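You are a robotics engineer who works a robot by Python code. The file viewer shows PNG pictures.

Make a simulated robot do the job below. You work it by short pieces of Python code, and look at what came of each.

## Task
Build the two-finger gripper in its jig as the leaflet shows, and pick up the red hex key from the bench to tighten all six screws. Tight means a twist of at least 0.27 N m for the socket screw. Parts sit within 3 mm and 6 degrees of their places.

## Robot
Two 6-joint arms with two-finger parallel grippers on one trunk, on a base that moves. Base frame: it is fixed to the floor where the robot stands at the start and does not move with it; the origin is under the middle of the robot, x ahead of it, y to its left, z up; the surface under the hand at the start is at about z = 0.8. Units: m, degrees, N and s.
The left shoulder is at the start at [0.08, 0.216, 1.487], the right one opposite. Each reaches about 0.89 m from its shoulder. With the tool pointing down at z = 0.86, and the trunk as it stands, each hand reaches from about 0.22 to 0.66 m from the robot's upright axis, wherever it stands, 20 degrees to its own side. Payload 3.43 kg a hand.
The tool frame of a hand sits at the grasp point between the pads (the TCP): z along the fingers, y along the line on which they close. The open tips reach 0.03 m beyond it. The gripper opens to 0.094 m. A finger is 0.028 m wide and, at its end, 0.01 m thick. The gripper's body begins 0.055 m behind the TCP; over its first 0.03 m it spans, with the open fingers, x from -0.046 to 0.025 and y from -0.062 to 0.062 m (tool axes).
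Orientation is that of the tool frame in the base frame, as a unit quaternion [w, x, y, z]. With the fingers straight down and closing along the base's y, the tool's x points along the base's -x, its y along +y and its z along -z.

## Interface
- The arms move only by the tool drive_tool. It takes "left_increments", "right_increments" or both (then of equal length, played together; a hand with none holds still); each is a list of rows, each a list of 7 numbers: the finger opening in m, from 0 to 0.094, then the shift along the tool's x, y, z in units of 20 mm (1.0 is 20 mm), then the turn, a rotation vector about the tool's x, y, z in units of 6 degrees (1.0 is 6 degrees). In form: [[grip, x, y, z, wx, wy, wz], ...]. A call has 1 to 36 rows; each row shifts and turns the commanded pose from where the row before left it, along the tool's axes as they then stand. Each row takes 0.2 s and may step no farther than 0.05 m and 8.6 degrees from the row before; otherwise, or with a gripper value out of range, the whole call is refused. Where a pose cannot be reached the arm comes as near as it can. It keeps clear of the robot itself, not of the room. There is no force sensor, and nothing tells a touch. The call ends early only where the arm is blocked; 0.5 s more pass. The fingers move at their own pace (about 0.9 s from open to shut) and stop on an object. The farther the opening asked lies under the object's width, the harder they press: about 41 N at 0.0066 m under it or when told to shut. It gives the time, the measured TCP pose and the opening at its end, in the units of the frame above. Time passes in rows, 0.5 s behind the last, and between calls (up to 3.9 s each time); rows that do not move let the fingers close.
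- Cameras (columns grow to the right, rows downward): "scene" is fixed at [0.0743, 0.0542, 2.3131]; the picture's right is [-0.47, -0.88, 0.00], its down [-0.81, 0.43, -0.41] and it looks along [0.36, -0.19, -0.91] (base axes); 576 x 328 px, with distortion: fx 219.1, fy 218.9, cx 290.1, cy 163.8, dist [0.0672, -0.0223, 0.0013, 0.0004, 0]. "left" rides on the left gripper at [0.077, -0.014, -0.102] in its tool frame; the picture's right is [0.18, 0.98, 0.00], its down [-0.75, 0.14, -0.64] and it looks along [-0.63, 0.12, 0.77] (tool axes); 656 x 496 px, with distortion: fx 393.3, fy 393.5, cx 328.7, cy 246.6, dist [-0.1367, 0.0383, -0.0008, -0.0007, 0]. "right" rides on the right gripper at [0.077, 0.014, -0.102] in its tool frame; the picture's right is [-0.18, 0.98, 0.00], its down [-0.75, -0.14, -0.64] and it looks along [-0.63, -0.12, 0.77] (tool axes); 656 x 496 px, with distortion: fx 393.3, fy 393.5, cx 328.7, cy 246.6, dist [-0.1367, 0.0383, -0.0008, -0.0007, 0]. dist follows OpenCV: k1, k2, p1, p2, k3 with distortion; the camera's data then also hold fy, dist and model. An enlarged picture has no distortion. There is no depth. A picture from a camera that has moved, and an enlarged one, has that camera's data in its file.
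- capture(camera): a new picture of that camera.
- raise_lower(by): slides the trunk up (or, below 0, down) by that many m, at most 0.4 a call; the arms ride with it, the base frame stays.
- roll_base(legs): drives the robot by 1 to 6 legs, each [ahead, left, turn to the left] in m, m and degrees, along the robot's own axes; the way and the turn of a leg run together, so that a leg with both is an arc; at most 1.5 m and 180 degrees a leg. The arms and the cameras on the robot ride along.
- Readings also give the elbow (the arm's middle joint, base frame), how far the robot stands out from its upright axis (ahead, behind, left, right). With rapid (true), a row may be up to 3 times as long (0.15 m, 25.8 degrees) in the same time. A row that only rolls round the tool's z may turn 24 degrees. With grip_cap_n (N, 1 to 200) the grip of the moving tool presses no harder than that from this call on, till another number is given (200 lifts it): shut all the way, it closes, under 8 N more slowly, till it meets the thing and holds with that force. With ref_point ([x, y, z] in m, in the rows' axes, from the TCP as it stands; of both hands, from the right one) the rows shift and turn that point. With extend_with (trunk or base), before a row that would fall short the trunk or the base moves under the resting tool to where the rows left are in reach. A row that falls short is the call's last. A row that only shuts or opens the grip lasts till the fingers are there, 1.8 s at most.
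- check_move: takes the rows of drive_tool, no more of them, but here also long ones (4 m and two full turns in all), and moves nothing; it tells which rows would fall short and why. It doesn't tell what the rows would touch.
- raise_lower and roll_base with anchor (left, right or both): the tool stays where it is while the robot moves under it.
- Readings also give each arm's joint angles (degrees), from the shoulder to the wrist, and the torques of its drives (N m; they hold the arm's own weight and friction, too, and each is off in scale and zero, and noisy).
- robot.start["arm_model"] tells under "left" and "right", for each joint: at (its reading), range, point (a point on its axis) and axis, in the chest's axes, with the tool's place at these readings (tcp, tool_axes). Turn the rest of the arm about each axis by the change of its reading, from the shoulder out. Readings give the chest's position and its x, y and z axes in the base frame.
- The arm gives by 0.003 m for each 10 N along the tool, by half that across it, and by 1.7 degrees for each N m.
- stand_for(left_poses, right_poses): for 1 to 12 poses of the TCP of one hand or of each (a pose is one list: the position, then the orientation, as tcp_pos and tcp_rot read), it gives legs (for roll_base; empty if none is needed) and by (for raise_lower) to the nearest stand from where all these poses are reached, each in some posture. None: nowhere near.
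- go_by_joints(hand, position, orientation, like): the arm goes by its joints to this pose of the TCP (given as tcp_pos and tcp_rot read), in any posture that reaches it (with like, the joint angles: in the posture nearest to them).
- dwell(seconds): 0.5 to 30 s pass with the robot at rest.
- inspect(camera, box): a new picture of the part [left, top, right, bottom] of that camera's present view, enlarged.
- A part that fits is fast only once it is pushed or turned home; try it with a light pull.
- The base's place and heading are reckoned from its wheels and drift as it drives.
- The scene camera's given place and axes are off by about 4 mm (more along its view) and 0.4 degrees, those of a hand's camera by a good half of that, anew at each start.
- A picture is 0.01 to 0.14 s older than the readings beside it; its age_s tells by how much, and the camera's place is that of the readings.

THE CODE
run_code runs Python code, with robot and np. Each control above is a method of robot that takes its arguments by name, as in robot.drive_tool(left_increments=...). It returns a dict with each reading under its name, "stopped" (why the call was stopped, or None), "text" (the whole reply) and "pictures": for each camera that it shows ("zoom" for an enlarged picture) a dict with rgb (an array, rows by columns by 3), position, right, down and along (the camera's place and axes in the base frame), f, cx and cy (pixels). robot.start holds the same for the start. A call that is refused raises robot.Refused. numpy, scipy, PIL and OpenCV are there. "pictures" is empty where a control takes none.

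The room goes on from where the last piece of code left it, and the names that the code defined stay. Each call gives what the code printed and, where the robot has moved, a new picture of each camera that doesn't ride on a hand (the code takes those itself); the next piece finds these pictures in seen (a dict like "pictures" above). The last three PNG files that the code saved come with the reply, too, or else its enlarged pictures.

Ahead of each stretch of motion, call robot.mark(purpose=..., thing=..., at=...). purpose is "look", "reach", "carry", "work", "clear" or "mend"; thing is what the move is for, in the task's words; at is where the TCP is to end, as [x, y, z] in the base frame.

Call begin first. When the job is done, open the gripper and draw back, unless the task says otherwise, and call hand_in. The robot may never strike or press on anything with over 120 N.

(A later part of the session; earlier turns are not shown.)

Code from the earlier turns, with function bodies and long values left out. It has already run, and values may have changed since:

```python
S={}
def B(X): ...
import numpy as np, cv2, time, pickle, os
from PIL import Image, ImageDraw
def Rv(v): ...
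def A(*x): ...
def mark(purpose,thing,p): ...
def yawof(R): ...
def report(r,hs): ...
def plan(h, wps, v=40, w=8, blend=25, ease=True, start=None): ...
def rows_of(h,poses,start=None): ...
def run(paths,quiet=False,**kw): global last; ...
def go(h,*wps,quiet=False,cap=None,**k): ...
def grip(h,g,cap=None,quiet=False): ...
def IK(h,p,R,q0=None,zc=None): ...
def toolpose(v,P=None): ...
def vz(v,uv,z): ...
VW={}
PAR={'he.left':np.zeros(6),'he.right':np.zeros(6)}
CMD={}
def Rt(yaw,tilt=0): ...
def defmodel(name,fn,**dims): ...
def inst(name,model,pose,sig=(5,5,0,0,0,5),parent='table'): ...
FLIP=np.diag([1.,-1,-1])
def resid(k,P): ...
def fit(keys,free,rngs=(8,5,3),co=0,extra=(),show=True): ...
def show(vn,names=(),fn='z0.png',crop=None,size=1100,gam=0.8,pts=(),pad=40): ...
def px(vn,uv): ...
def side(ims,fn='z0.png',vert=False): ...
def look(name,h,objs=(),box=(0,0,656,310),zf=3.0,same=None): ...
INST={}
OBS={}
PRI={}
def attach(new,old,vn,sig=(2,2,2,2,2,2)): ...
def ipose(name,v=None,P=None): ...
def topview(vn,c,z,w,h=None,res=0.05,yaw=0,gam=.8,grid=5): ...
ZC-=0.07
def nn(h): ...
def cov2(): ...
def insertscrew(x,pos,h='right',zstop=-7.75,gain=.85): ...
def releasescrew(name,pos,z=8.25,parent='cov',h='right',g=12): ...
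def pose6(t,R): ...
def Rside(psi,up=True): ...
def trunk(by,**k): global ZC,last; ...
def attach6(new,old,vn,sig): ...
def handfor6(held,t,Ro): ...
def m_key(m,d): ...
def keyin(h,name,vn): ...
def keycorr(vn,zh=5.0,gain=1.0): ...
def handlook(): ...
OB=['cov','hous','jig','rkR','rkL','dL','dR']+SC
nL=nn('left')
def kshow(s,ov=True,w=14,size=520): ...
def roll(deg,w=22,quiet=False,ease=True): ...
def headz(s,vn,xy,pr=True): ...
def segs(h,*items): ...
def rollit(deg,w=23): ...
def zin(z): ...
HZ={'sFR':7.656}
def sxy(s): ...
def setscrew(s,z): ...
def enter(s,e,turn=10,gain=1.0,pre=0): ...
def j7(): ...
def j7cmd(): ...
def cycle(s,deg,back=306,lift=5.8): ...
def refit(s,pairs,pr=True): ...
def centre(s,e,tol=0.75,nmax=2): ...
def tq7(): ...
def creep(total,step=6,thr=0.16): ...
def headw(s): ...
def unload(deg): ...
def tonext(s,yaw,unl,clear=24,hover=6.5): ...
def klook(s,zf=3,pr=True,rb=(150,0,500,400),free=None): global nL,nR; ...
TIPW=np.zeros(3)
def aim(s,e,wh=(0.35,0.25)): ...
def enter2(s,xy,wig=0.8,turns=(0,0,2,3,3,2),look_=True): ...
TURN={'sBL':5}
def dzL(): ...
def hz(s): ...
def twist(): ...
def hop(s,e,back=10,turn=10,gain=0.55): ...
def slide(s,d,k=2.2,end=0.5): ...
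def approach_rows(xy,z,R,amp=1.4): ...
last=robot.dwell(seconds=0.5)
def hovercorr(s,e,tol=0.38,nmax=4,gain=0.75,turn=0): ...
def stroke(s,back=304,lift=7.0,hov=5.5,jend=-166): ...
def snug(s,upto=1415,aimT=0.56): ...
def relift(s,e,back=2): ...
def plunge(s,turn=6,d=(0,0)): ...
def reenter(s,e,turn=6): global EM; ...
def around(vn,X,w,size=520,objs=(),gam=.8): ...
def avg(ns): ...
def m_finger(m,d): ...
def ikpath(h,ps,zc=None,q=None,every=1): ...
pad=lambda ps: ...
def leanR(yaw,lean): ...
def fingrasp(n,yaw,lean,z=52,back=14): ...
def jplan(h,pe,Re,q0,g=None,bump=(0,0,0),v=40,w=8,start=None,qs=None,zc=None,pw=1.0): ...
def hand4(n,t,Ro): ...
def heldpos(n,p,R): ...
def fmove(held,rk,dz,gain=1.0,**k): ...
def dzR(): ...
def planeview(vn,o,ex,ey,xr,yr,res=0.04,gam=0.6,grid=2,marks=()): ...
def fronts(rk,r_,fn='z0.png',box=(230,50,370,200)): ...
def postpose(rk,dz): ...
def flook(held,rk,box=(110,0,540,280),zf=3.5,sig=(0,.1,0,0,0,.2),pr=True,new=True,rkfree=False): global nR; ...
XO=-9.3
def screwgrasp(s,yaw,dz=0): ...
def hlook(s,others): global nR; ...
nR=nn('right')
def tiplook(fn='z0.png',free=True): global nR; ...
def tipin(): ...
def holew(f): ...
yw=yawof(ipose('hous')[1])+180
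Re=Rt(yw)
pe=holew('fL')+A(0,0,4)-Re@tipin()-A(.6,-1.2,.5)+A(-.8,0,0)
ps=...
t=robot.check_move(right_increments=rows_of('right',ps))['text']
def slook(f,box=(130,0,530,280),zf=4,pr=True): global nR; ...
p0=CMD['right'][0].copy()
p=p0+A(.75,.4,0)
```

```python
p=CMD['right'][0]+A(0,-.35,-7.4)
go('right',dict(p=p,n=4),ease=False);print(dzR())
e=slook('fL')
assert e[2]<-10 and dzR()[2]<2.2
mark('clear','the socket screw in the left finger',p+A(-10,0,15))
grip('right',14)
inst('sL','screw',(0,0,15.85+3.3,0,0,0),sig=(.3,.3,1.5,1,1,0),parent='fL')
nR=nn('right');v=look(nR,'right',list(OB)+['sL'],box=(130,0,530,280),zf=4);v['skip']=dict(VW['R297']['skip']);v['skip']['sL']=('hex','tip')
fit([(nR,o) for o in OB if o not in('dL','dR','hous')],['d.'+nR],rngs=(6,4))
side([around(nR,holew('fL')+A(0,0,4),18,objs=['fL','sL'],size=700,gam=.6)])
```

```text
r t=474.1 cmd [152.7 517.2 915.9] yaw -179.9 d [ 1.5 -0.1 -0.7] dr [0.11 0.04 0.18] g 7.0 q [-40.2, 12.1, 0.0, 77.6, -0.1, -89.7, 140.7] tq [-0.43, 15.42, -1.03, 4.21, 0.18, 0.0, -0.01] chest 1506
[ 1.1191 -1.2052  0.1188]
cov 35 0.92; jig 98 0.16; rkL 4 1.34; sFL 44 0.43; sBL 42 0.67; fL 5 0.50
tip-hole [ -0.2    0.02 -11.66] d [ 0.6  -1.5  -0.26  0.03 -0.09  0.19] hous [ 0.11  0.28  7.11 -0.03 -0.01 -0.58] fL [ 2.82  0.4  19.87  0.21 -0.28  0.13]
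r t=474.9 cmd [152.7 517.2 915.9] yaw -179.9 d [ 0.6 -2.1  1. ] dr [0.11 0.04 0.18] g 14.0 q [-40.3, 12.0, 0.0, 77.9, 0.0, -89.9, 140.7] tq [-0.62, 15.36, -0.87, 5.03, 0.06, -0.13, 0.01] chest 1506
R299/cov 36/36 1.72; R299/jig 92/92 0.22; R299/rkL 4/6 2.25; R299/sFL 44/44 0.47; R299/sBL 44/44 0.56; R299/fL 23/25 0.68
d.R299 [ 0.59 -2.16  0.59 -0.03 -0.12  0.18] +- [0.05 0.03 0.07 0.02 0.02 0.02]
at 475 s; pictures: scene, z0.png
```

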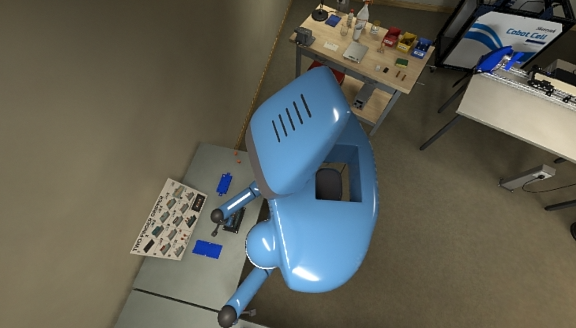

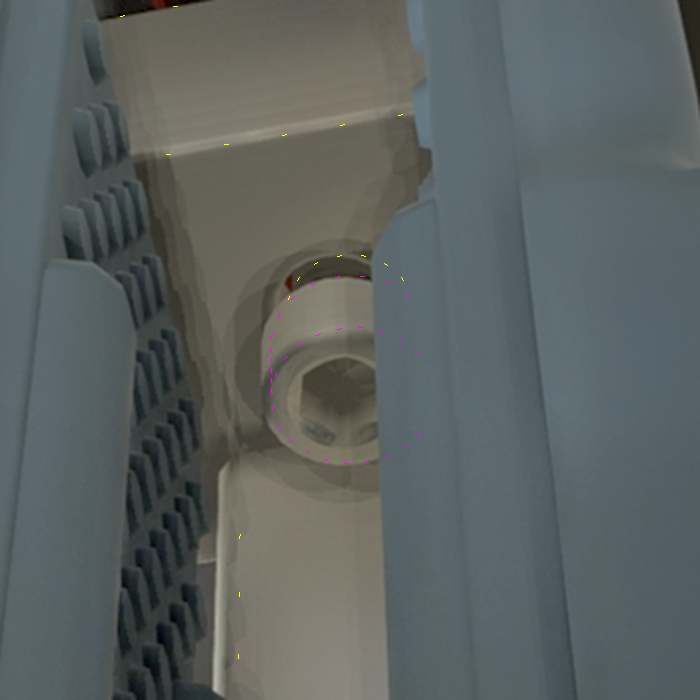

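```python
OB.append('sL');p0=CMD['right'][0].copy()
pe,Re=screwgrasp('s3',-90,16);pe=pe-A(.4,-1.4,.3)
ps=plan('right',[dict(p=p0+A(-3,0,10),v=7),dict(p=A(138,535,940),v=14,g=16),dict(p=A(160,595,944),turn=[0,0,6],v=30),dict(p=A(310,640,935),turn=[0,0,42]),dict(p=pe+A(-35,-8,26),R=Re,g=18),dict(p=pe,v=22)])
print([np.round(p[0]).astype(int).tolist() for p in ps]);ikpath('right',ps)
t=robot.check_move(right_increments=rows_of('right',ps))['text'];assert t.startswith('every'),t
mark('reach','the last socket screw in the blue holder',pe)
run({'right':ps})
hlook('s3',['s3'])
show(nR,['holder','s3'],fn='z0.png',size=800)
```

```text
[[152, 517, 918], [150, 518, 923], [146, 523, 930], [142, 535, 937], [146, 555, 941], [157, 581, 943], [177, 599, 943], [204, 608, 941], [232, 617, 940], [261, 625, 938], [289, 634, 936], [315, 641, 932], [338, 648, 925], [360, 654, 917], [382, 660, 908], [404, 667, 900], [425, 672, 891], [443, 677, 879], [455, 680, 870], [461, 681, 866]]
right 20 worst 0 min [-40.2  11.9   0.   63.8  -0.  -93.    3.4] max [  7.3  18.9   0.   80.2  -0.  -79.2 140.9] maxstep [ 4.  2.  0.  3.  0.  2. 12.]
r t=479.7 cmd [461.2 681.  866. ] yaw -90.0 d [1.1 0.1 2.1] dr [-0.1   0.05  0.27] g 17.7 q [7.4, 15.1, 0.0, 64.4, 0.0, -79.6, 3.1] tq [-0.84, 15.11, -0.79, 4.2, 0.05, -0.04, 0.05] chest 1506
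R300/holder 64/64 0.12; R300/s3 44/44 0.37
d.R300 [ 1.07 -1.27  0.13 -0.09 -0.03  0.21] +- [0.07 0.05 0.11 0.05 0.05 0.03]
p.s3 [52.44 19.82 20.92 -0.28  0.23  0.  ] +- [0.06 0.08 0.1  0.46 0.44 0.  ]
at 480 s; pictures: scene, z0.png
```

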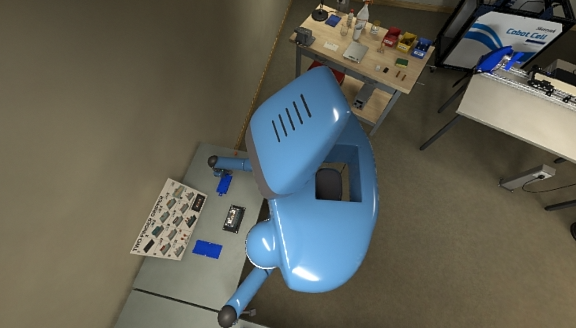

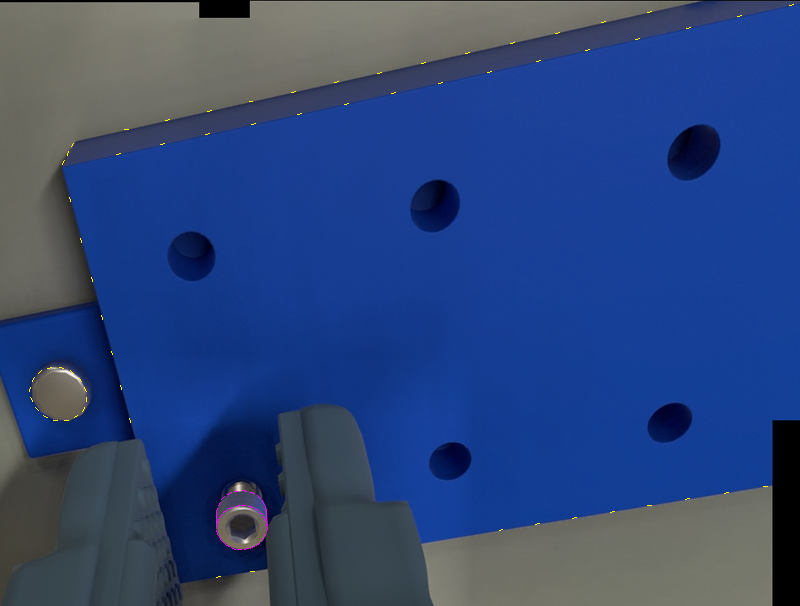

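```python
pe,Re=screwgrasp('s3',-90);pc=pe-A(.8,-1.4,.4)
go('right',dict(p=pc,g=13,v=7))
hlook('s3',['s3'])
t,R=toolpose(VW[nR]);sh=R.T@(ipose('s3')[0]-t);print('screw in hand',np.round(sh,2))
if abs(sh[1])>.5 or abs(sh[0]-XO)>.6:
    go('right',dict(p=CMD['right'][0]+R@A(sh[0]-XO,sh[1],0)*.8,g=10,n=2),ease=False,quiet=True)
grip('right',0)
nR=nn('right');v=look(nR,'right',['holder','s3'],box=(130,0,530,260),zf=3.5);v['skip']={'s3':('hex','tip')}
fit([(nR,'holder')],['d.'+nR],rngs=(6,4,3))
t,R=toolpose(VW[nR]);sh=R.T@(ipose('s3')[0]-t);print('screw in hand',np.round(sh,2))
attach('sH','s3',nR,sig=(.3,.3,.3,1,1,0));PAR['p.sH'][1]=-0.15;PAR['p.sH'][3:5]=0
assert 6.5<1000*last['right_gripper_width']<8.2
p=CMD['right'][0]+A(0,0,17)
mark('carry','the last socket screw to the right finger',p)
go('right',dict(p=p,v=7));tiplook()
```

```text
r t=480.9 cmd [460.6 680.9 849.9] yaw -90.0 d [ 1.6 -1.   1. ] dr [-0.2  -0.16 -0.09] g 13.1 q [7.3, 16.3, 0.0, 59.6, 0.0, -76.0, 3.5] tq [-0.55, 16.23, -0.19, 4.02, 0.15, -0.01, 0.06] chest 1506
R301/holder 60/62 0.27; R301/s3 25/31 0.34
d.R301 [ 1.32 -1.1  -0.23 -0.11 -0.02 -0.14] +- [0.06 0.04 0.11 0.05 0.05 0.03]
p.s3 [52.42 19.82 20.91 -0.35  0.23  0.  ] +- [0.06 0.09 0.1  0.46 0.46 0.  ]
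screw in hand [-9.05  0.58 28.56]
r t=482.7 cmd [460.1 680.7 849.9] yaw -90.0 d [ 2.4 -0.2  1.1] dr [-0.2  -0.16 -0.09] g 6.8 q [7.3, 16.3, 0.0, 59.6, -0.1, -76.1, 3.5] tq [-0.67, 15.29, -0.84, 4.21, 0.08, -0.14, 0.02] chest 1506
R302/holder 62/62 0.27
d.R302 [ 1.66 -1.01 -0.17 -0.18 -0.1  -0.15] +- [0.06 0.04 0.11 0.05 0.05 0.03]
screw in hand [-9.19  0.49 28.61]
r t=483.7 cmd [460.1 680.7 866.9] yaw -90.0 d [2.  0.3 0.5] dr [-0.2  -0.16 -0.09] g 6.8 q [7.3, 15.1, 0.0, 64.6, -0.1, -80.0, 3.6] tq [-0.21, 16.41, -1.04, 3.58, 0.03, -0.16, 0.1] chest 1506
at 484 s; pictures: scene, z0.png
```

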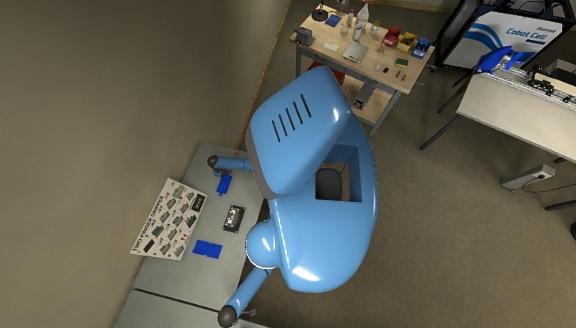

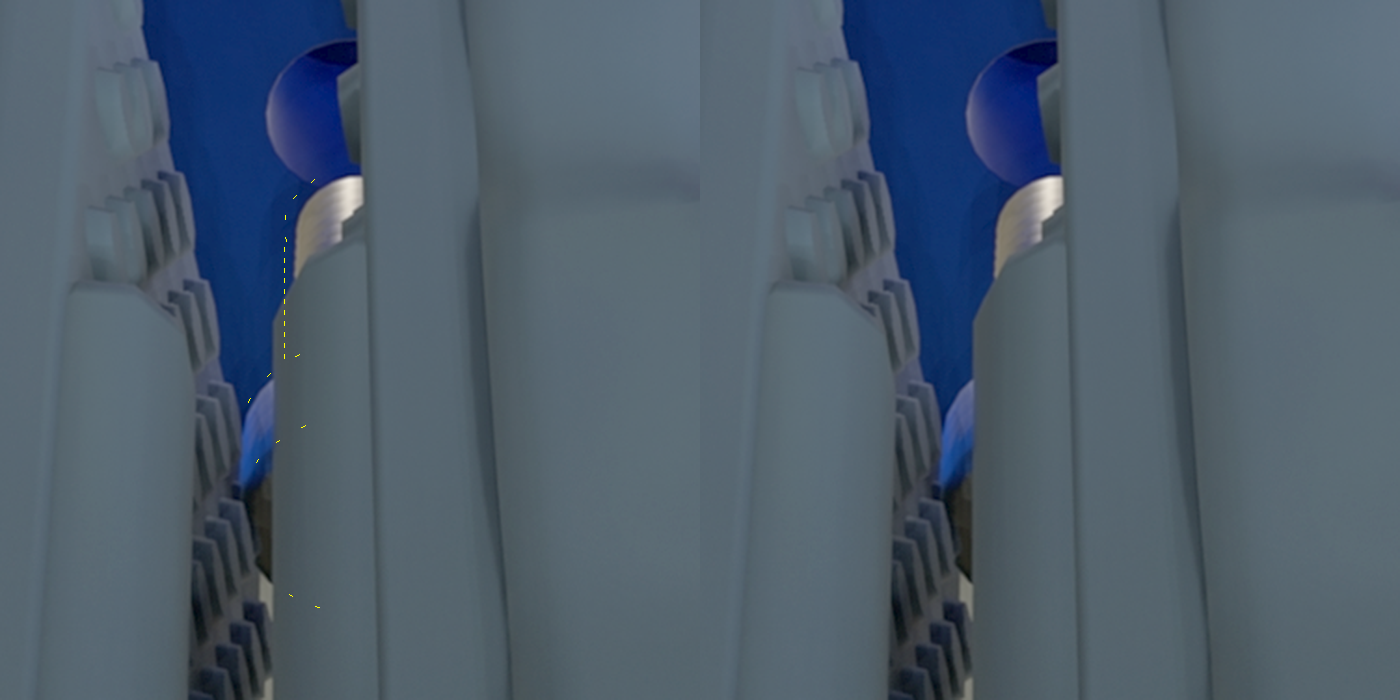

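```python
PAR['p.sH'][0]=-9.5;PAR['p.sH'][1]=-0.55
yw=yawof(ipose('hous')[1]);Re=Rt(yw);pe=holew('fR')+A(0,0,4)-Re@tipin()-A(.7,-1.5,.3)+A(.3,0,0);print(pe)
ps=plan('right',[dict(p=A(430,660,905),turn=[0,0,14]),dict(p=A(320,570,940),turn=[0,0,50]),dict(p=A(268,528,942),R=Re,v=30),dict(p=pe+A(6,0,5),v=14),dict(p=pe,v=6)])
print([np.round(p[0]).astype(int).tolist() for p in ps]);ikpath('right',ps)
t=robot.check_move(right_increments=rows_of('right',ps))['text'];assert t.startswith('every'),t
mark('carry','the last socket screw to the right finger',pe)
run({'right':ps})
e=slook('fR')
side([show(nR,['fR','cov','sFR','sBR'],fn=None,size=900),around(nR,holew('fR'),16,objs=['fR','sH'],size=700,gam=.6)])
```

```text
[235.7045 518.1576 931.1743]
[[455, 677, 874], [443, 669, 889], [426, 656, 904], [409, 643, 912], [392, 629, 917], [375, 615, 923], [358, 601, 928], [341, 587, 933], [324, 573, 938], [308, 560, 940], [293, 548, 941], [277, 536, 941], [263, 527, 941], [251, 522, 938], [241, 519, 935], [237, 518, 932], [236, 518, 931]]
right 17 worst 0 min [-31.9   0.3   0.   66.9   0.  -97.1 -51.6] max [  6.4  14.3   0.   96.8   0.  -81.2   1.8] maxstep [3. 2. 0. 6. 0. 4. 5.]
r t=487.4 cmd [235.7 518.2 931.2] yaw 0.1 d [ 2.4 -0.8  0.7] dr [ 0.25 -0.03 -0.05] g 6.8 q [-32.0, 2.0, 0.0, 93.2, -0.1, -95.0, -47.4] tq [-0.98, 11.55, -0.63, 3.85, 0.03, -0.02, 0.05] chest 1506
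cov 39 0.81; jig 100 0.47; rkR 9 0.61; sFR 44 0.64; sBR 44 0.83; fR 13 0.12
tip-hole [1.13 0.29 4.48] d [ 0.91 -1.17  0.78  0.16  0.08  0.05] hous [-0.25  0.07  7.11 -0.03 -0.01 -0.08] fR [ 1.94  0.27 19.46  0.83 -0.5  -0.65]
at 487 s; pictures: scene, z0.png
```

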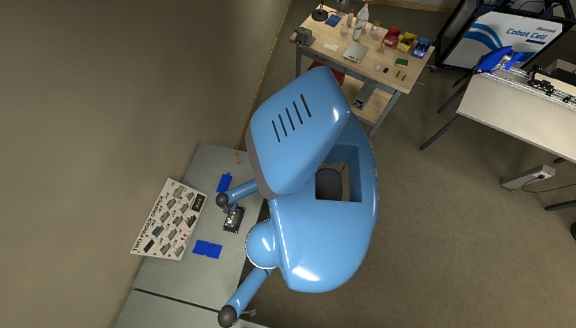

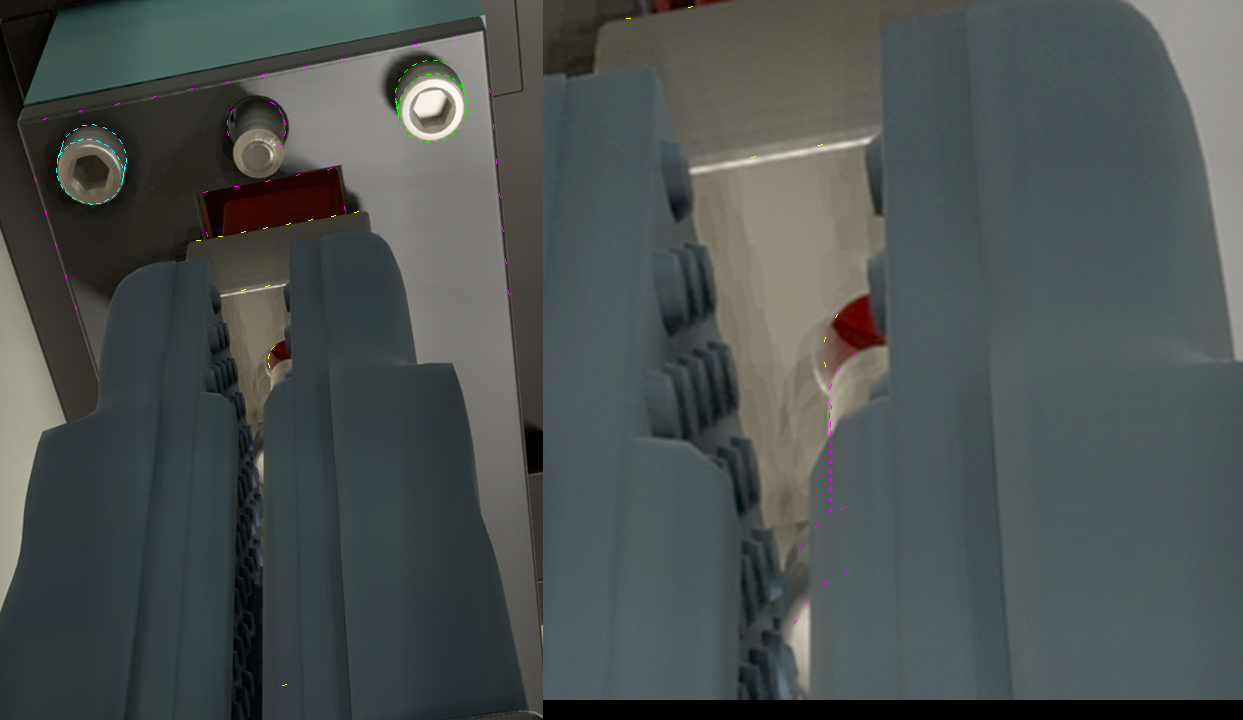

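```python
p0=CMD['right'][0].copy();p=p0+A(-.9,-.2,0)
go('right',dict(p=p+A(0,0,-2.4),n=2),dict(p=p+A(0,0,-8.2),n=3),ease=False,blend=1);print(dzR())
e=slook('fR')
side([around(nR,holew('fR'),16,objs=['fR','sH'],size=600,gam=.6)])
```

```text
r t=488.5 cmd [234.8 518.  923. ] yaw 0.1 d [2.  1.4 1. ] dr [ 0.11  0.04 -0.05] g 6.8 q [-32.1, 2.1, 0.0, 91.7, -0.1, -93.8, -47.3] tq [0.02, 11.82, -0.81, 4.31, 0.04, -0.06, -0.02] chest 1506
[ 1.3768 -1.6429  1.6045]
cov 37 0.77; jig 100 0.45; rkR 9 0.63; sFR 43 0.93; sBR 44 0.70; fR 9 0.12
tip-hole [-0.02  0.07 -2.63] d [ 0.56 -0.99  1.87  0.08  0.01  0.05] hous [-0.3   0.06  7.11 -0.03 -0.01 -0.  ] fR [ 1.96  0.37 19.46  0.8  -0.51 -0.63]
at 489 s; pictures: scene, z0.png
```

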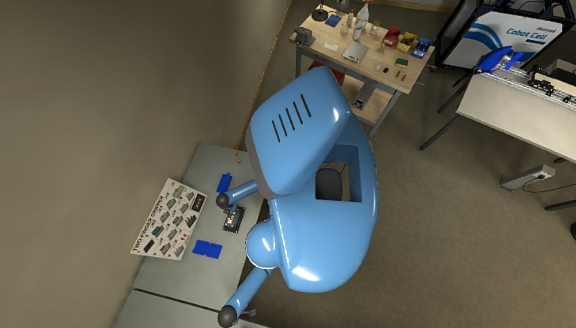

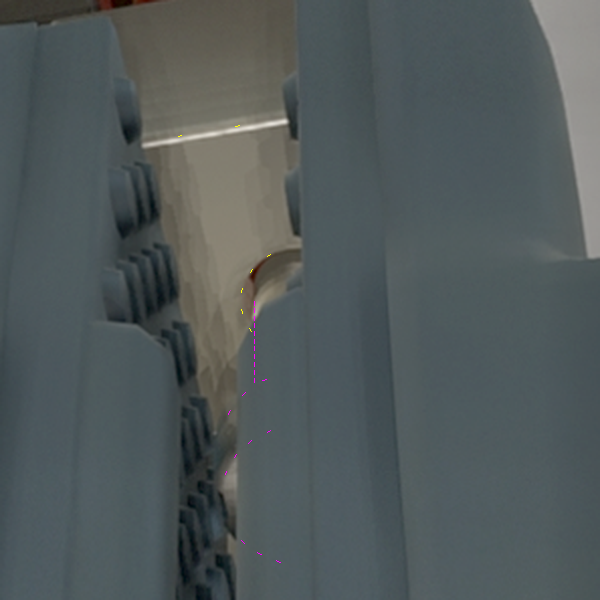

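```python
p=CMD['right'][0]+A(0,0,-8.0)
go('right',dict(p=p,n=4),ease=False);print(dzR())
e=slook('fR')
assert e[2]<-10 and dzR()[2]<2.4
mark('clear','the socket screw in the right finger',p+A(10,0,15))
grip('right',16)
inst('sR','screw',(0,0,15.85+3.3,0,0,0),sig=(.3,.3,1.5,1,1,0),parent='fR')
nR=nn('right');v=look(nR,'right',list(OB)+['sR'],box=(130,0,530,280),zf=4);v['skip']=dict(VW['R297']['skip']);v['skip']['sR']=('hex','tip')
fit([(nR,o) for o in OB if o not in('dL','dR','hous')],['d.'+nR],rngs=(6,4));OB.append('sR')
side([around(nR,holew('fR')+A(0,0,4),18,objs=['fR','sR'],size=600,gam=.6),topview(nR,headw('sR')[:2],headw('sR')[2],12,12,res=.02,gam=.7,grid=50),topview('R299',headw('sL')[:2],headw('sL')[2],12,12,res=.02,gam=.7,grid=50)])
for s in('sL','sR'):
    c=headw(s);print(s,np.round(c,1))
    for dz in(141,146,150): print(IK('left',c+A(0,0,dz),Rt(60),q0=[-30,4,0,104,0,-108,160],zc=ZC))
```

```text
r t=489.6 cmd [234.8 518.  915. ] yaw 0.1 d [ 2.1 -0.2  1.7] dr [ 0.25 -0.03 -0.05] g 6.8 q [-32.2, 2.2, 0.0, 90.1, -0.2, -92.2, -47.2] tq [-1.18, 10.65, -0.83, 4.85, 0.07, -0.05, 0.11] chest 1506
[ 0.8493 -1.497   1.3411]
cov 35 0.71; jig 98 0.44; rkR 2 0.44; sFR 40 0.64; sBR 44 0.47; fR 4 0.29
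tip-hole [  0.44  -0.34 -11.5 ] d [ 0.44 -1.4   1.03  0.19 -0.03  0.05] hous [-0.36 -0.08  7.11 -0.03 -0.01  0.05] fR [ 1.47  0.57 19.48  0.75 -0.58 -0.61]
r t=490.5 cmd [234.8 518.  915. ] yaw 0.1 d [ 2.1 -0.2  1.3] dr [ 0.25 -0.03 -0.05] g 15.9 q [-32.2, 2.2, 0.0, 90.0, -0.2, -92.1, -47.2] tq [-0.59, 12.08, -0.93, 4.36, 0.03, -0.08, -0.06] chest 1506
R307/cov 33/34 0.99; R307/jig 91/91 0.46; R307/rkR 3/7 3.99; R307/sFR 37/44 0.38; R307/sBR 45/45 0.85; R307/fR 26/26 1.19
d.R307 [ 0.37 -1.42  0.55  0.23 -0.04  0.07] +- [0.05 0.03 0.07 0.02 0.03 0.02]
sL [162.5 515.2 891.5]
(array([ -26.5,    3.3,    0. ,  109.9,    0. , -113.2,  165.8]), 0.0)
(array([ -26.5,    3.5,    0. ,  110.5,    0. , -114.1,  165.8]), 0.0)
(array([ -26.5,    3.7,    0. ,  111. ,    0. , -114.8,  165.8]), 0.0)
sR [225.3 516.4 891.3]
(array([ -34.8,    6.8,    0. ,  105.6,    0.3, -112.4,  172. ]), 7.4)
(array([ -34.9,    7. ,    0. ,  106.2,    0.2, -113.2,  172. ]), 7.4)
(array([ -34.9,    7.2,    0. ,  106.8,    0.2, -113.9,  172. ]), 7.4)
at 491 s; pictures: scene, z0.png
```

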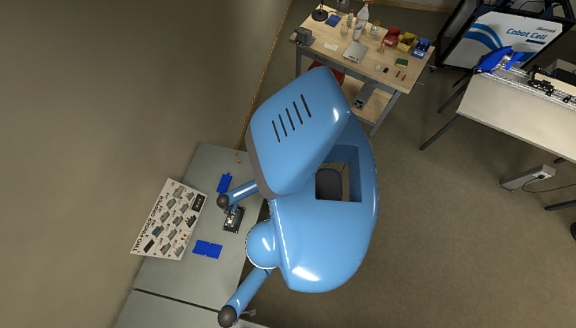

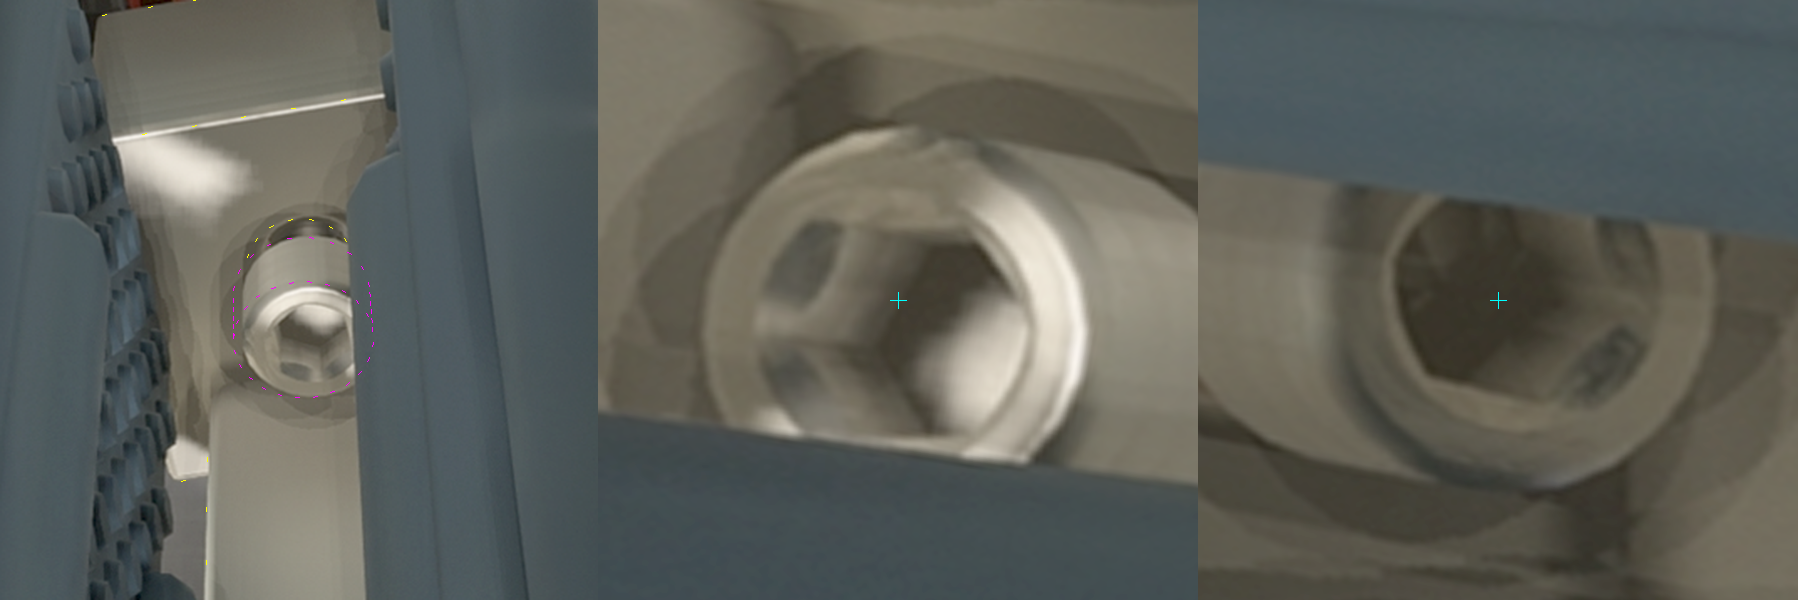

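```python
side([show('R21',[],fn=None,size=900),show('R30',[],fn=None,size=900)],'z0.png')
Image.fromarray(S['a']['rgb']).resize((1100,int(1100*S['a']['rgb'].shape[0]/S['a']['rgb'].shape[1]))).save('z1.png')
print([ (k,np.round(v,2)) for k,v in S['a'].items() if k!='rgb' and not isinstance(v,(str,type(None)))])
```

```text
[('position', array([0.07, 0.05, 2.31])), ('right', array([-0.47, -0.88,  0.  ])), ('down', array([-0.81,  0.43, -0.41])), ('along', array([ 0.36, -0.19, -0.91])), ('f', np.float64(2237.6)), ('cx', np.float64(866.9)), ('cy', np.float64(242.9)), ('age_s', np.float64(0.03))]
at 491 s; pictures: z0.png, z1.png
```

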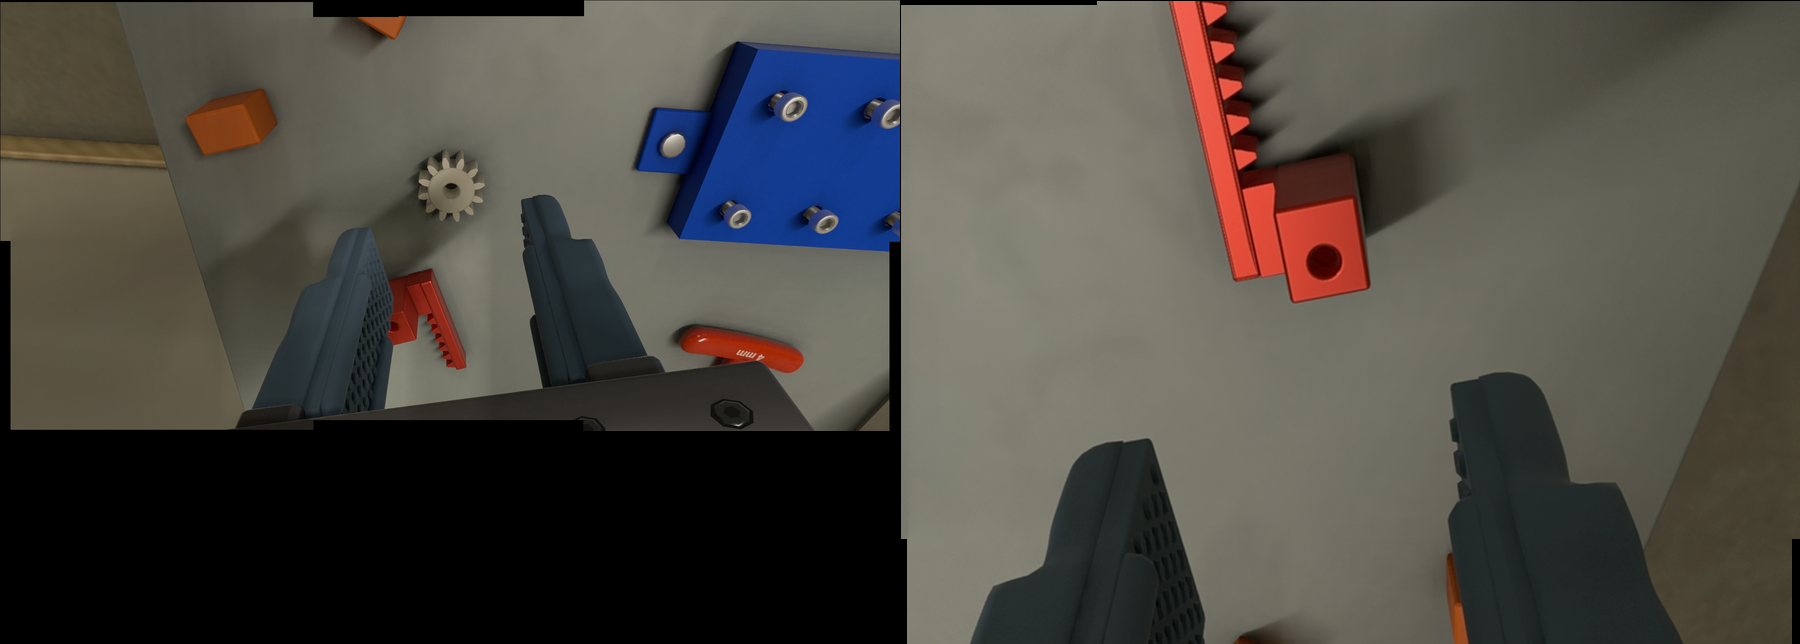

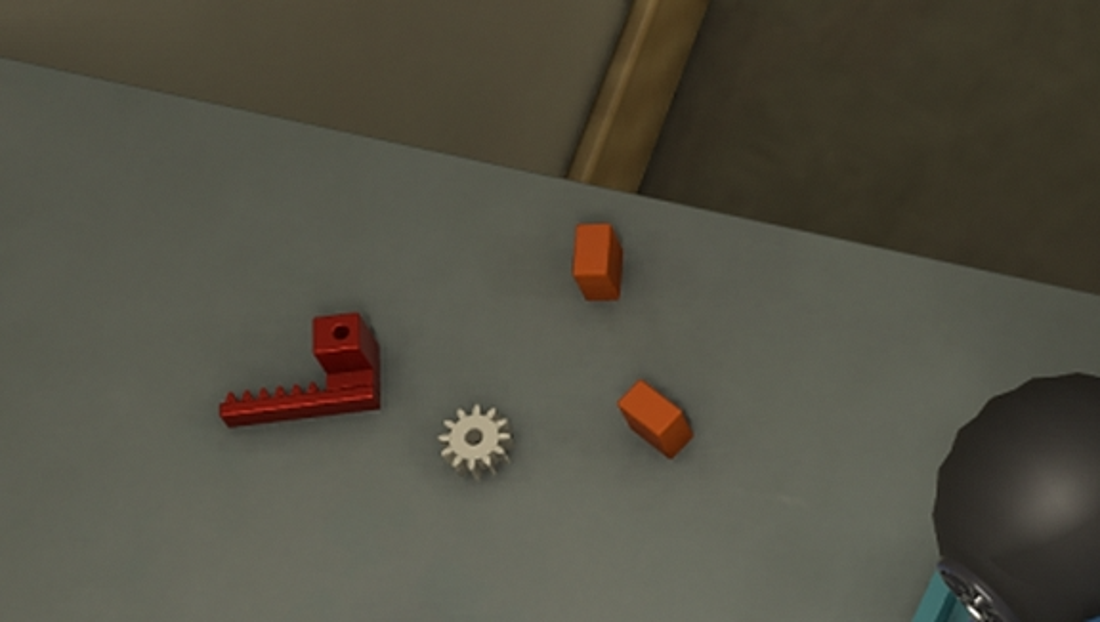

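```python
def m_pad(m,d):
    m.cur='box';m.box(-d.a,d.a,-d.b,d.b,0,d.H,6,8,6)
defmodel('pad',m_pad,a=(6.8,.7),b=(11.25,.7),H=(26,3))
def scz(P,uv,z,sc=1100):
    k=P['rgb'].shape[1]/sc;u,w=(A(*uv)+.5)*k-.5
    d=np.array(P['along'])+np.array(P['right'])*(u-P['cx'])/P['f']+np.array(P['down'])*(w-P['cy'])/P['f'];c=np.array(P['position'])
    return B(c+d*(z/1000-c[2])/d[2])*1000
q2=np.array([scz(S['a'],uv,826) for uv in((578,225),(610,224),(609,262),(574,263))]);q1=np.array([scz(S['a'],uv,826) for uv in((641,381),(684,412),(662,434),(618,404))])
print(q2.round(1),q2.mean(0),q1.round(1),q1.mean(0))
v=VW['R21'];show('R21',[],fn=None,size=900)
c=np.array([vz(v,px('R21',uv),826) for uv in((187,117),(235,103),(247,140),(204,154))]);print(c.round(1),c.mean(0))
dl=(c[1]-c[0])+(c[2]-c[3]);y2=np.degrees(np.arctan2(dl[1],dl[0]))+90
inst('pd2','pad',(*c.mean(0)[:2],0,0,0,y2),sig=(4,4,0,0,0,5))
fit([('R21','pd2')],['p.pd2','m.pad'],rngs=(12,8,5,3))
off=ipose('pd2')[0]-q2.mean(0);dl=(q1[1]-q1[0])+(q1[2]-q1[3]);y1=np.degrees(np.arctan2(dl[1],dl[0]))+90
inst('pd1','pad',(*(q1.mean(0)+off)[:2],0,0,0,y1),sig=(3,3,0,0,0,4));print(PAR['p.pd1'])
show('R21',['pd2','pd1'],fn='z0.png',size=1000)
```

```text
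[[664.6 675.8 826. ]
 [667.9 663.8 826. ]
 [652.1 658.7 826. ]
 [648.5 671.8 826. ]] [658.2816 667.5061 826.    ] [[606.4 630.  826. ]
 [597.7 609.7 826. ]
 [587.  614.9 826. ]
 [595.1 635.4 826. ]] [596.5464 622.5029 826.    ]
[[665.9 666.4 826. ]
 [648.6 660.7 826. ]
 [647.  672.6 826. ]
 [663.3 678.6 826. ]] [656.2023 669.5802 826.    ]
R21/pd2 60/60 0.36
p.pd2 [655.95 670.77   0.     0.     0.   -73.84] +- [0.08 0.06 0.   0.   0.   0.18]
m.pad {'a': 6.63, 'b': 10.73, 'H': 23.86} +- [0.03 0.05 0.21]
[594.2174 625.7694   0.       0.       0.     -22.3494]
at 491 s; pictures: z0.png
```

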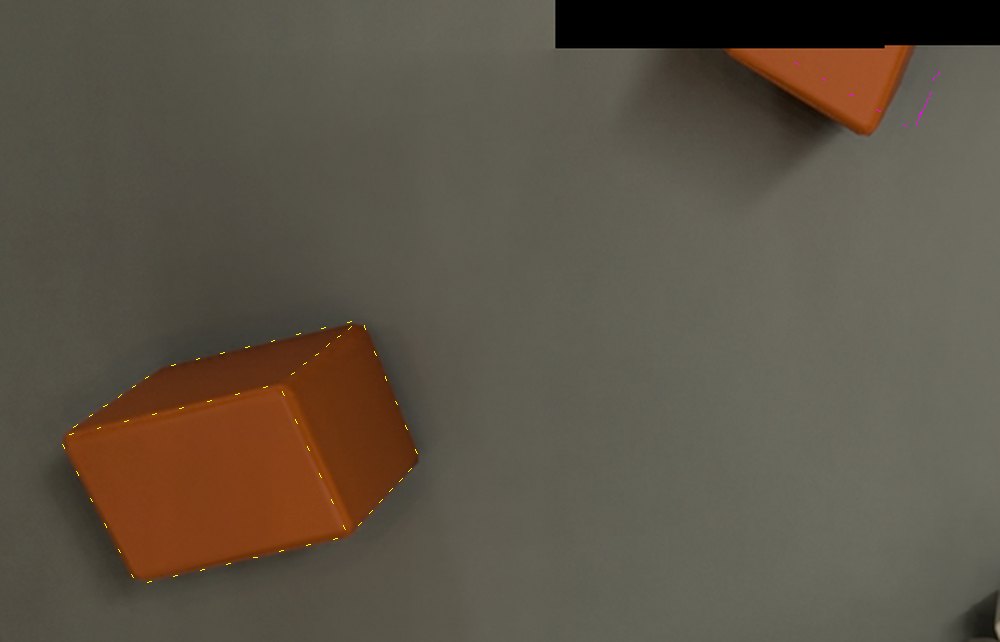

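```python
PAR['p.pd1'][:2]+=(2.3,1.0)
def padgrasp(n,yaw,zt=10.5):
    return ipose(n)[0]+A(0,0,zt+30),Rt(yaw)
p0=CMD['right'][0].copy();pe,Re=padgrasp('pd1',-112.3);pe=pe+A(0,0,34)-A(1,-1.2,0)
psR=plan('right',[dict(p=p0+A(3,0,10),v=7),dict(p=p0+A(30,5,26),v=18,g=18),dict(p=A(420,570,935),turn=[0,0,-55],g=30),dict(p=pe+A(-35,-10,22),R=Re,g=34),dict(p=pe,v=22)])
HB={'sL':27.1,'sR':26.95}
def hz(s): return HB.get(s,8.35)-TURN[s]*0.8/360
for s in HB: TURN[s]=0;HZ[s]=hz(s)
PAR['p.hous'][[0,1,5]]=(-0.05,0.3,-0.55);PAR['p.fL']=A(2.4,0.2,19.75,0,0,0);PAR['p.fR']=A(2.0,0.1,19.6,0,0,0)
c=headw('sL');peL=A(c[0]+.5-1.0,c[1]-.5,zin(HZ['sL'])+7.3);print(c,peL)
psL=plan('left',[dict(p=A(-135,415,1030),turn=[0,0,38]),dict(p=A(10,508,1036),turn=[0,0,48]),dict(p=A(115,520,1039),turn=[0,0,36]),dict(p=peL+A(-12,0,3),R=Rt(50),v=18),dict(p=peL,v=7)])
ikpath('right',psR);ikpath('left',psL);n=max(len(psL),len(psR))
print([np.round(p[0]).astype(int).tolist() for p in psL]);print([int(np.linalg.norm((pad(psL)[i][0]-pad(psR)[i][0])[:2])) for i in range(n)])
t=robot.check_move(left_increments=rows_of('left',pad(psL)),right_increments=rows_of('right',pad(psR)))['text'];print(t)
```

```text
[163.096  516.0787 891.3342] [ 162.596   515.5787 1034.06  ]
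right 22 worst 0 min [-32.   -4.1   0.   75.5  -0.  -97.  -50.8] max [ 26.5   8.    0.  100.6  -0.  -83.5  11.1] maxstep [4. 2. 0. 4. 0. 2. 5.]
left 22 worst 0 min [ -26.5   -7.     0.   110.     0.  -114.5  -60.1] max [  54.     3.4    0.   119.5    0.  -112.2  155.8] maxstep [ 6.  1.  0.  1.  0.  0. 13.]
[[-210, 294, 1023], [-198, 312, 1024], [-182, 338, 1025], [-166, 364, 1027], [-150, 390, 1028], [-133, 413, 1030], [-111, 430, 1031], [-89, 445, 1032], [-66, 459, 1033], [-43, 474, 1034], [-20, 489, 1035], [3, 502, 1036], [25, 509, 1036], [47, 512, 1037], [69, 515, 1038], [91, 517, 1038], [112, 519, 1039], [131, 518, 1038], [146, 516, 1037], [156, 516, 1036], [160, 516, 1035], [163, 516, 1034]]
[498, 482, 465, 455, 451, 449, 447, 444, 441, 438, 435, 431, 428, 425, 422, 420, 419, 421, 426, 435, 443, 447]
every row is in reach
at 491 s; pictures: scene
```

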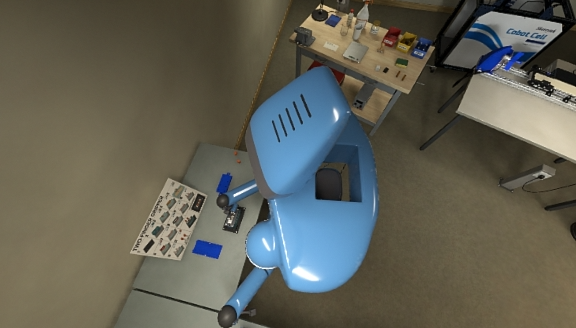

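```python
mark('carry','red hex key to the screw in the left finger',peL)
run({'left':psL,'right':psR})
FOF={'sL':'fL','sR':'fR'}
def klook(s,zf=3.5,pr=True,free=None,new=True):
    global nL
    objs=list(OB)+['keyL'];f=FOF[s]
    if new: nL=nn('left');vl=look(nL,'left',objs,box=(170,0,500,250),zf=zf)
    vl=VW[nL];vl['skip']=dict(VW['L109']['skip'])
    for n in objs:
        if INST[n][0]=='screw': vl['skip'][n]=('hex','tip')
    if free is None: free=CMD['left'][0][2]>zin(HZ[s])+4
    vl['skip']['keyL']=() if free else ('tip',);vl['skip']['fL']=('up',);vl['skip']['fR']=('up',)
    ks=[(nL,o) for o in objs if o not in('dL','dR','hous','rkL','rkR')]
    k0=PAR['p.keyL'].copy();PRI['p.keyL']=(k0.copy(),A(.3 if free else .1,.4,0,.2,.2,.5));PRI['p.hous']=(PAR['p.hous'].copy(),A(.5,.5,0,0,0,.4))
    for g_ in('fL','fR'): PRI['p.'+g_]=(PAR['p.'+g_].copy(),A(.5,.3,0,0,0,.7))
    PAR['p.'+s]=A(0,0,SZ0[s]-TURN[s]*.8/360,0,0,0);PRI['p.'+s]=(PAR['p.'+s].copy(),A(.4,.4,0,0,0,0))
    fit([k for k in ks if k[1] not in('keyL',s)],['d.'+nL,'p.hous','p.fL','p.fR'],rngs=(10,6),show=False)
    fit(ks,['d.'+nL,'p.hous','p.fL','p.fR','p.'+s,'p.keyL'],rngs=(6,4,3),show=False)
    t=ipose('keyL',vl)[0];c=headw(s);TIPW[:]=t
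    if pr:
        print('  '+'; '.join(f"{k[1]} {len(OBS[k]['idx'])} {np.median(abs(resid(k,PAR))):.2f}" for k in ks if k in OBS and len(OBS[k]['idx'])))
        print('  tip-head',np.round(t-c,2),'tip-cmd',np.round(t-CMD['left'][0],2),'screw',np.round(PAR['p.'+s][:3],2),'hous',np.round(PAR['p.hous'][[0,1,5]],2),'key',np.round(PAR['p.keyL'],2),'fL',np.round(PAR['p.fL'][[0,1,5]],2),'fR',np.round(PAR['p.fR'][[0,1,5]],2))
    if not free: PAR['p.keyL']=k0
    vl.pop('gi',None);return t-c
SZ0={'sL':15.85+3.3,'sR':15.85+3.3}
def kshow(s,ov=True,fn='z0.png'):
    c=headw(s);side([around(nL,c-A(0,0,2),14,objs=['keyL',s,FOF[s]] if ov else [],size=560,gam=.8),topview(nL,c[:2],c[2],11,11,res=.02,gam=.9,grid=50)],fn)
e=klook('sL');kshow('sL');show(nL,['cov','fL','fR','sBL','sFL','sL','sR','keyL'],fn='z1.png',size=1000)
```

```text
l t=495.5 cmd [ 162.6  515.6 1034.1] yaw 50.0 d [-1.8  1.3  1.6] dr [ 0.33 -0.16 -0.59] g 15.6 q [-26.2, 3.3, 0.0, 110.6, 0.1, -113.6, 155.0] tq [0.35, 9.91, 0.14, 6.78, -0.03, 0.02, 0.01] chest 1506
r t=495.5 cmd [595.5 628.  874.5] yaw -112.3 d [ 1.  -1.2  1.3] dr [0.13 0.19 0.04] g 33.9 q [26.7, 7.6, 0.0, 76.2, 0.1, -83.7, 6.2] tq [-0.86, 13.02, -0.87, 4.19, 0.11, -0.15, 0.0] chest 1506
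  cov 83 0.68; jig 97 0.34; sFR 42 1.35; sFL 30 1.06; sBL 41 1.14; fR 45 0.88; fL 56 0.50; sL 39 1.25; sR 45 0.44; keyL 89 0.38
  tip-head [-1.94  0.98  4.7 ] tip-cmd [  -1.76    0.75 -138.03] screw [ 0.19 -0.07 19.15] hous [ 0.26  0.28 -0.19] key [   0.02   -0.03 -140.55   -0.02   -0.13    0.03] fL [2.84 0.77 0.44] fR [ 1.07 -0.51  0.35]
at 496 s; pictures: scene, z0.png, z1.png
```

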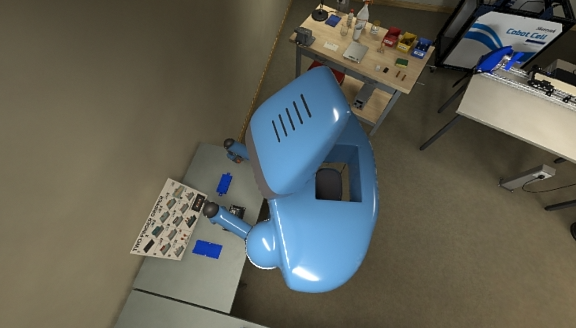

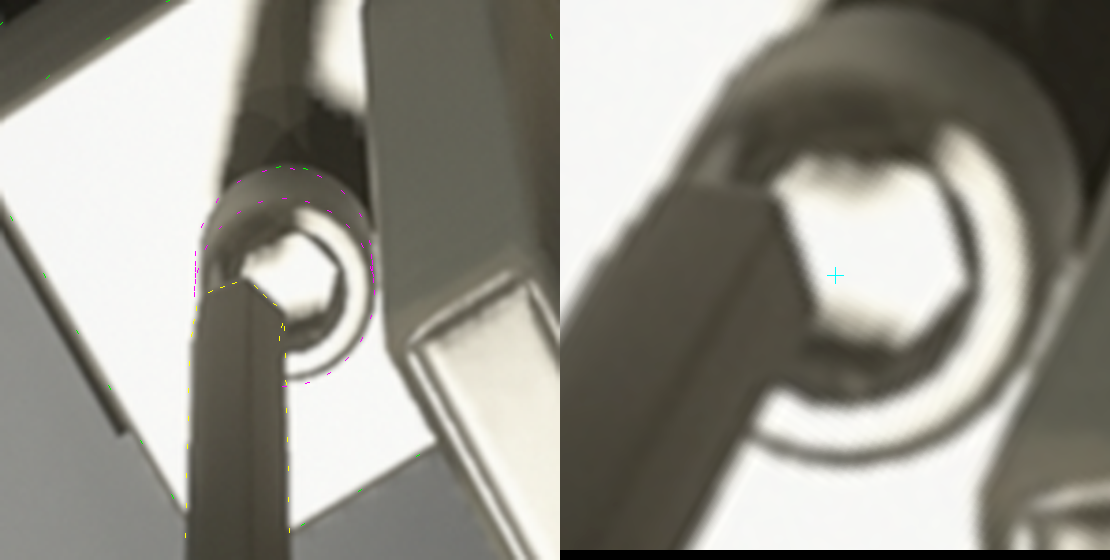

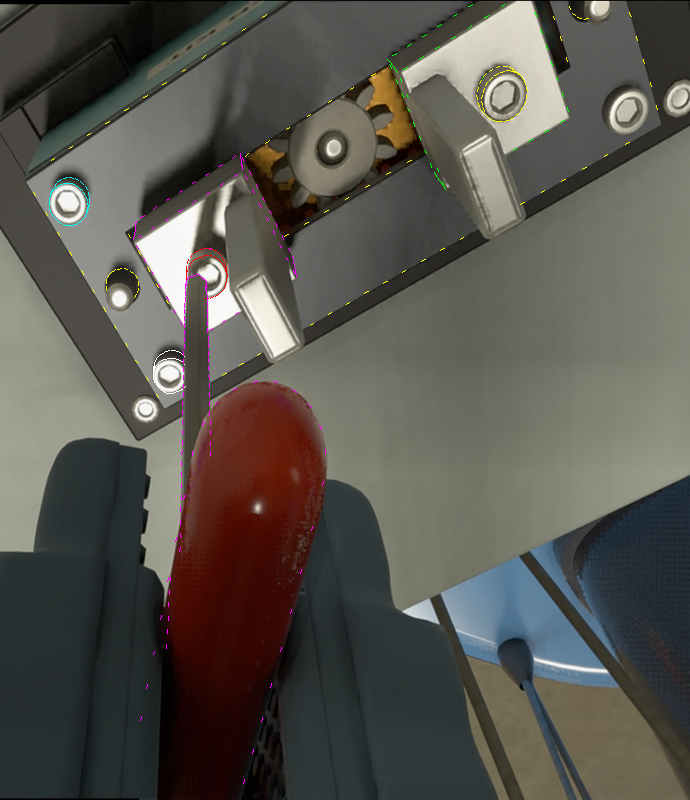

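```python
ESTAR=A(0.1,-0.1);EM=A(-0.9,0.55)
eps=TIPW[:2]-CMD['left'][0][:2];d=ESTAR-(e[:2]+A(.7,.6)*(EM-eps))
go('left',dict(p=CMD['left'][0]+A(*d,-2.2),turn=[0,0,-1.5],n=3),ease=False);print(dzL())
e=klook('sL');kshow('sL')
```

```text
l t=496.4 cmd [ 164.   514.6 1031.9] yaw 48.5 d [-0.2  1.1  2.2] dr [ 0.24 -0.24 -0.  ] g 15.6 q [-26.5, 3.1, 0.0, 110.4, 0.1, -113.2, 154.3] tq [-0.06, 10.75, 0.14, 6.54, -0.06, 0.07, -0.05] chest 1506
2.208168272408784
  cov 84 0.71; jig 98 0.30; sFR 42 1.54; sFL 41 1.34; sBL 43 2.03; fR 42 0.72; fL 54 0.26; sL 29 0.12; sR 44 0.30; keyL 91 0.53
  tip-head [-0.26  0.03  2.48] tip-cmd [  -1.36    0.75 -138.04] screw [-0.03 -0.15 19.15] hous [ 0.2   0.23 -0.33] key [   0.16    0.01 -140.55    0.     -0.19    0.07] fL [2.84 0.9  0.77] fR [ 1.05 -0.47  0.74]
at 496 s; pictures: scene, z0.png
```

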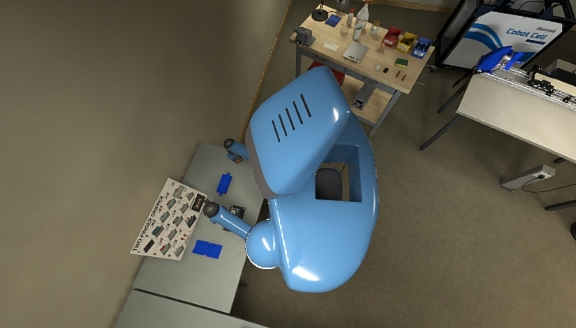

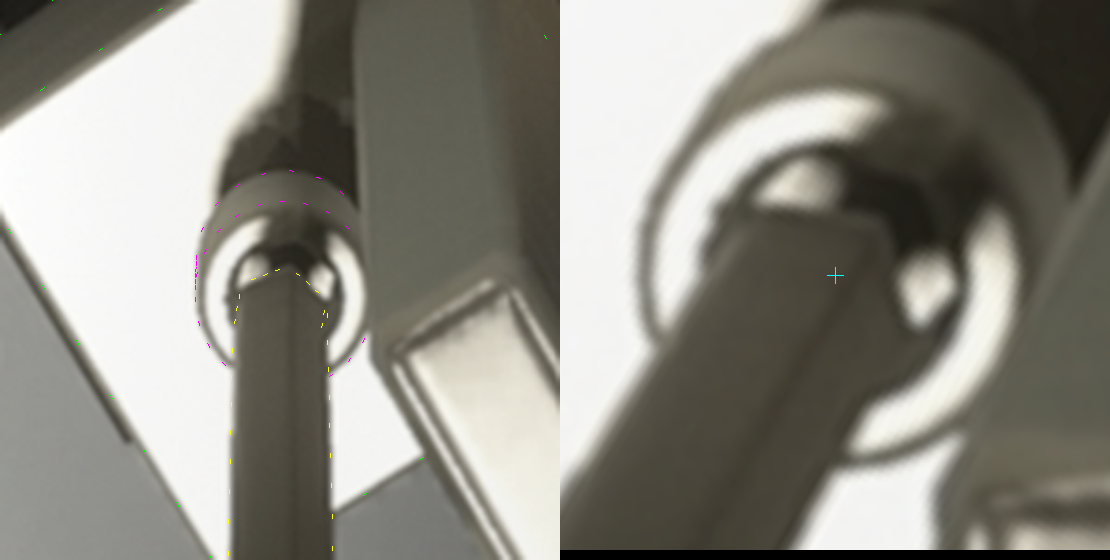

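```python
HB={'sL':26.6,'sR':26.5}
for s in HB: HZ[s]=hz(s)
mark('work','turn the left finger screw in with the red hex key',A(*CMD['left'][0][:2],zin(HZ['sL'])))
e=plunge('sL',turn=10,d=(.2,0));kshow('sL',ov=False);report(last,['left'])
```

```text
landed [ 0.08  0.23 -2.51] eps [-1.28  1.05] dz 2.9 497.7
l t=497.7 cmd [ 164.2  514.6 1026.3] yaw 38.5 d [-0.1  0.4  4.1] dr [ 0.32 -0.03 -0.21] g 15.6 q [-26.6, 3.0, 0.0, 109.6, 0.0, -112.4, 144.2] tq [-0.09, 9.48, 0.1, 5.38, 0.03, 0.0, -0.07] chest 1506
at 498 s; pictures: scene, z0.png
```

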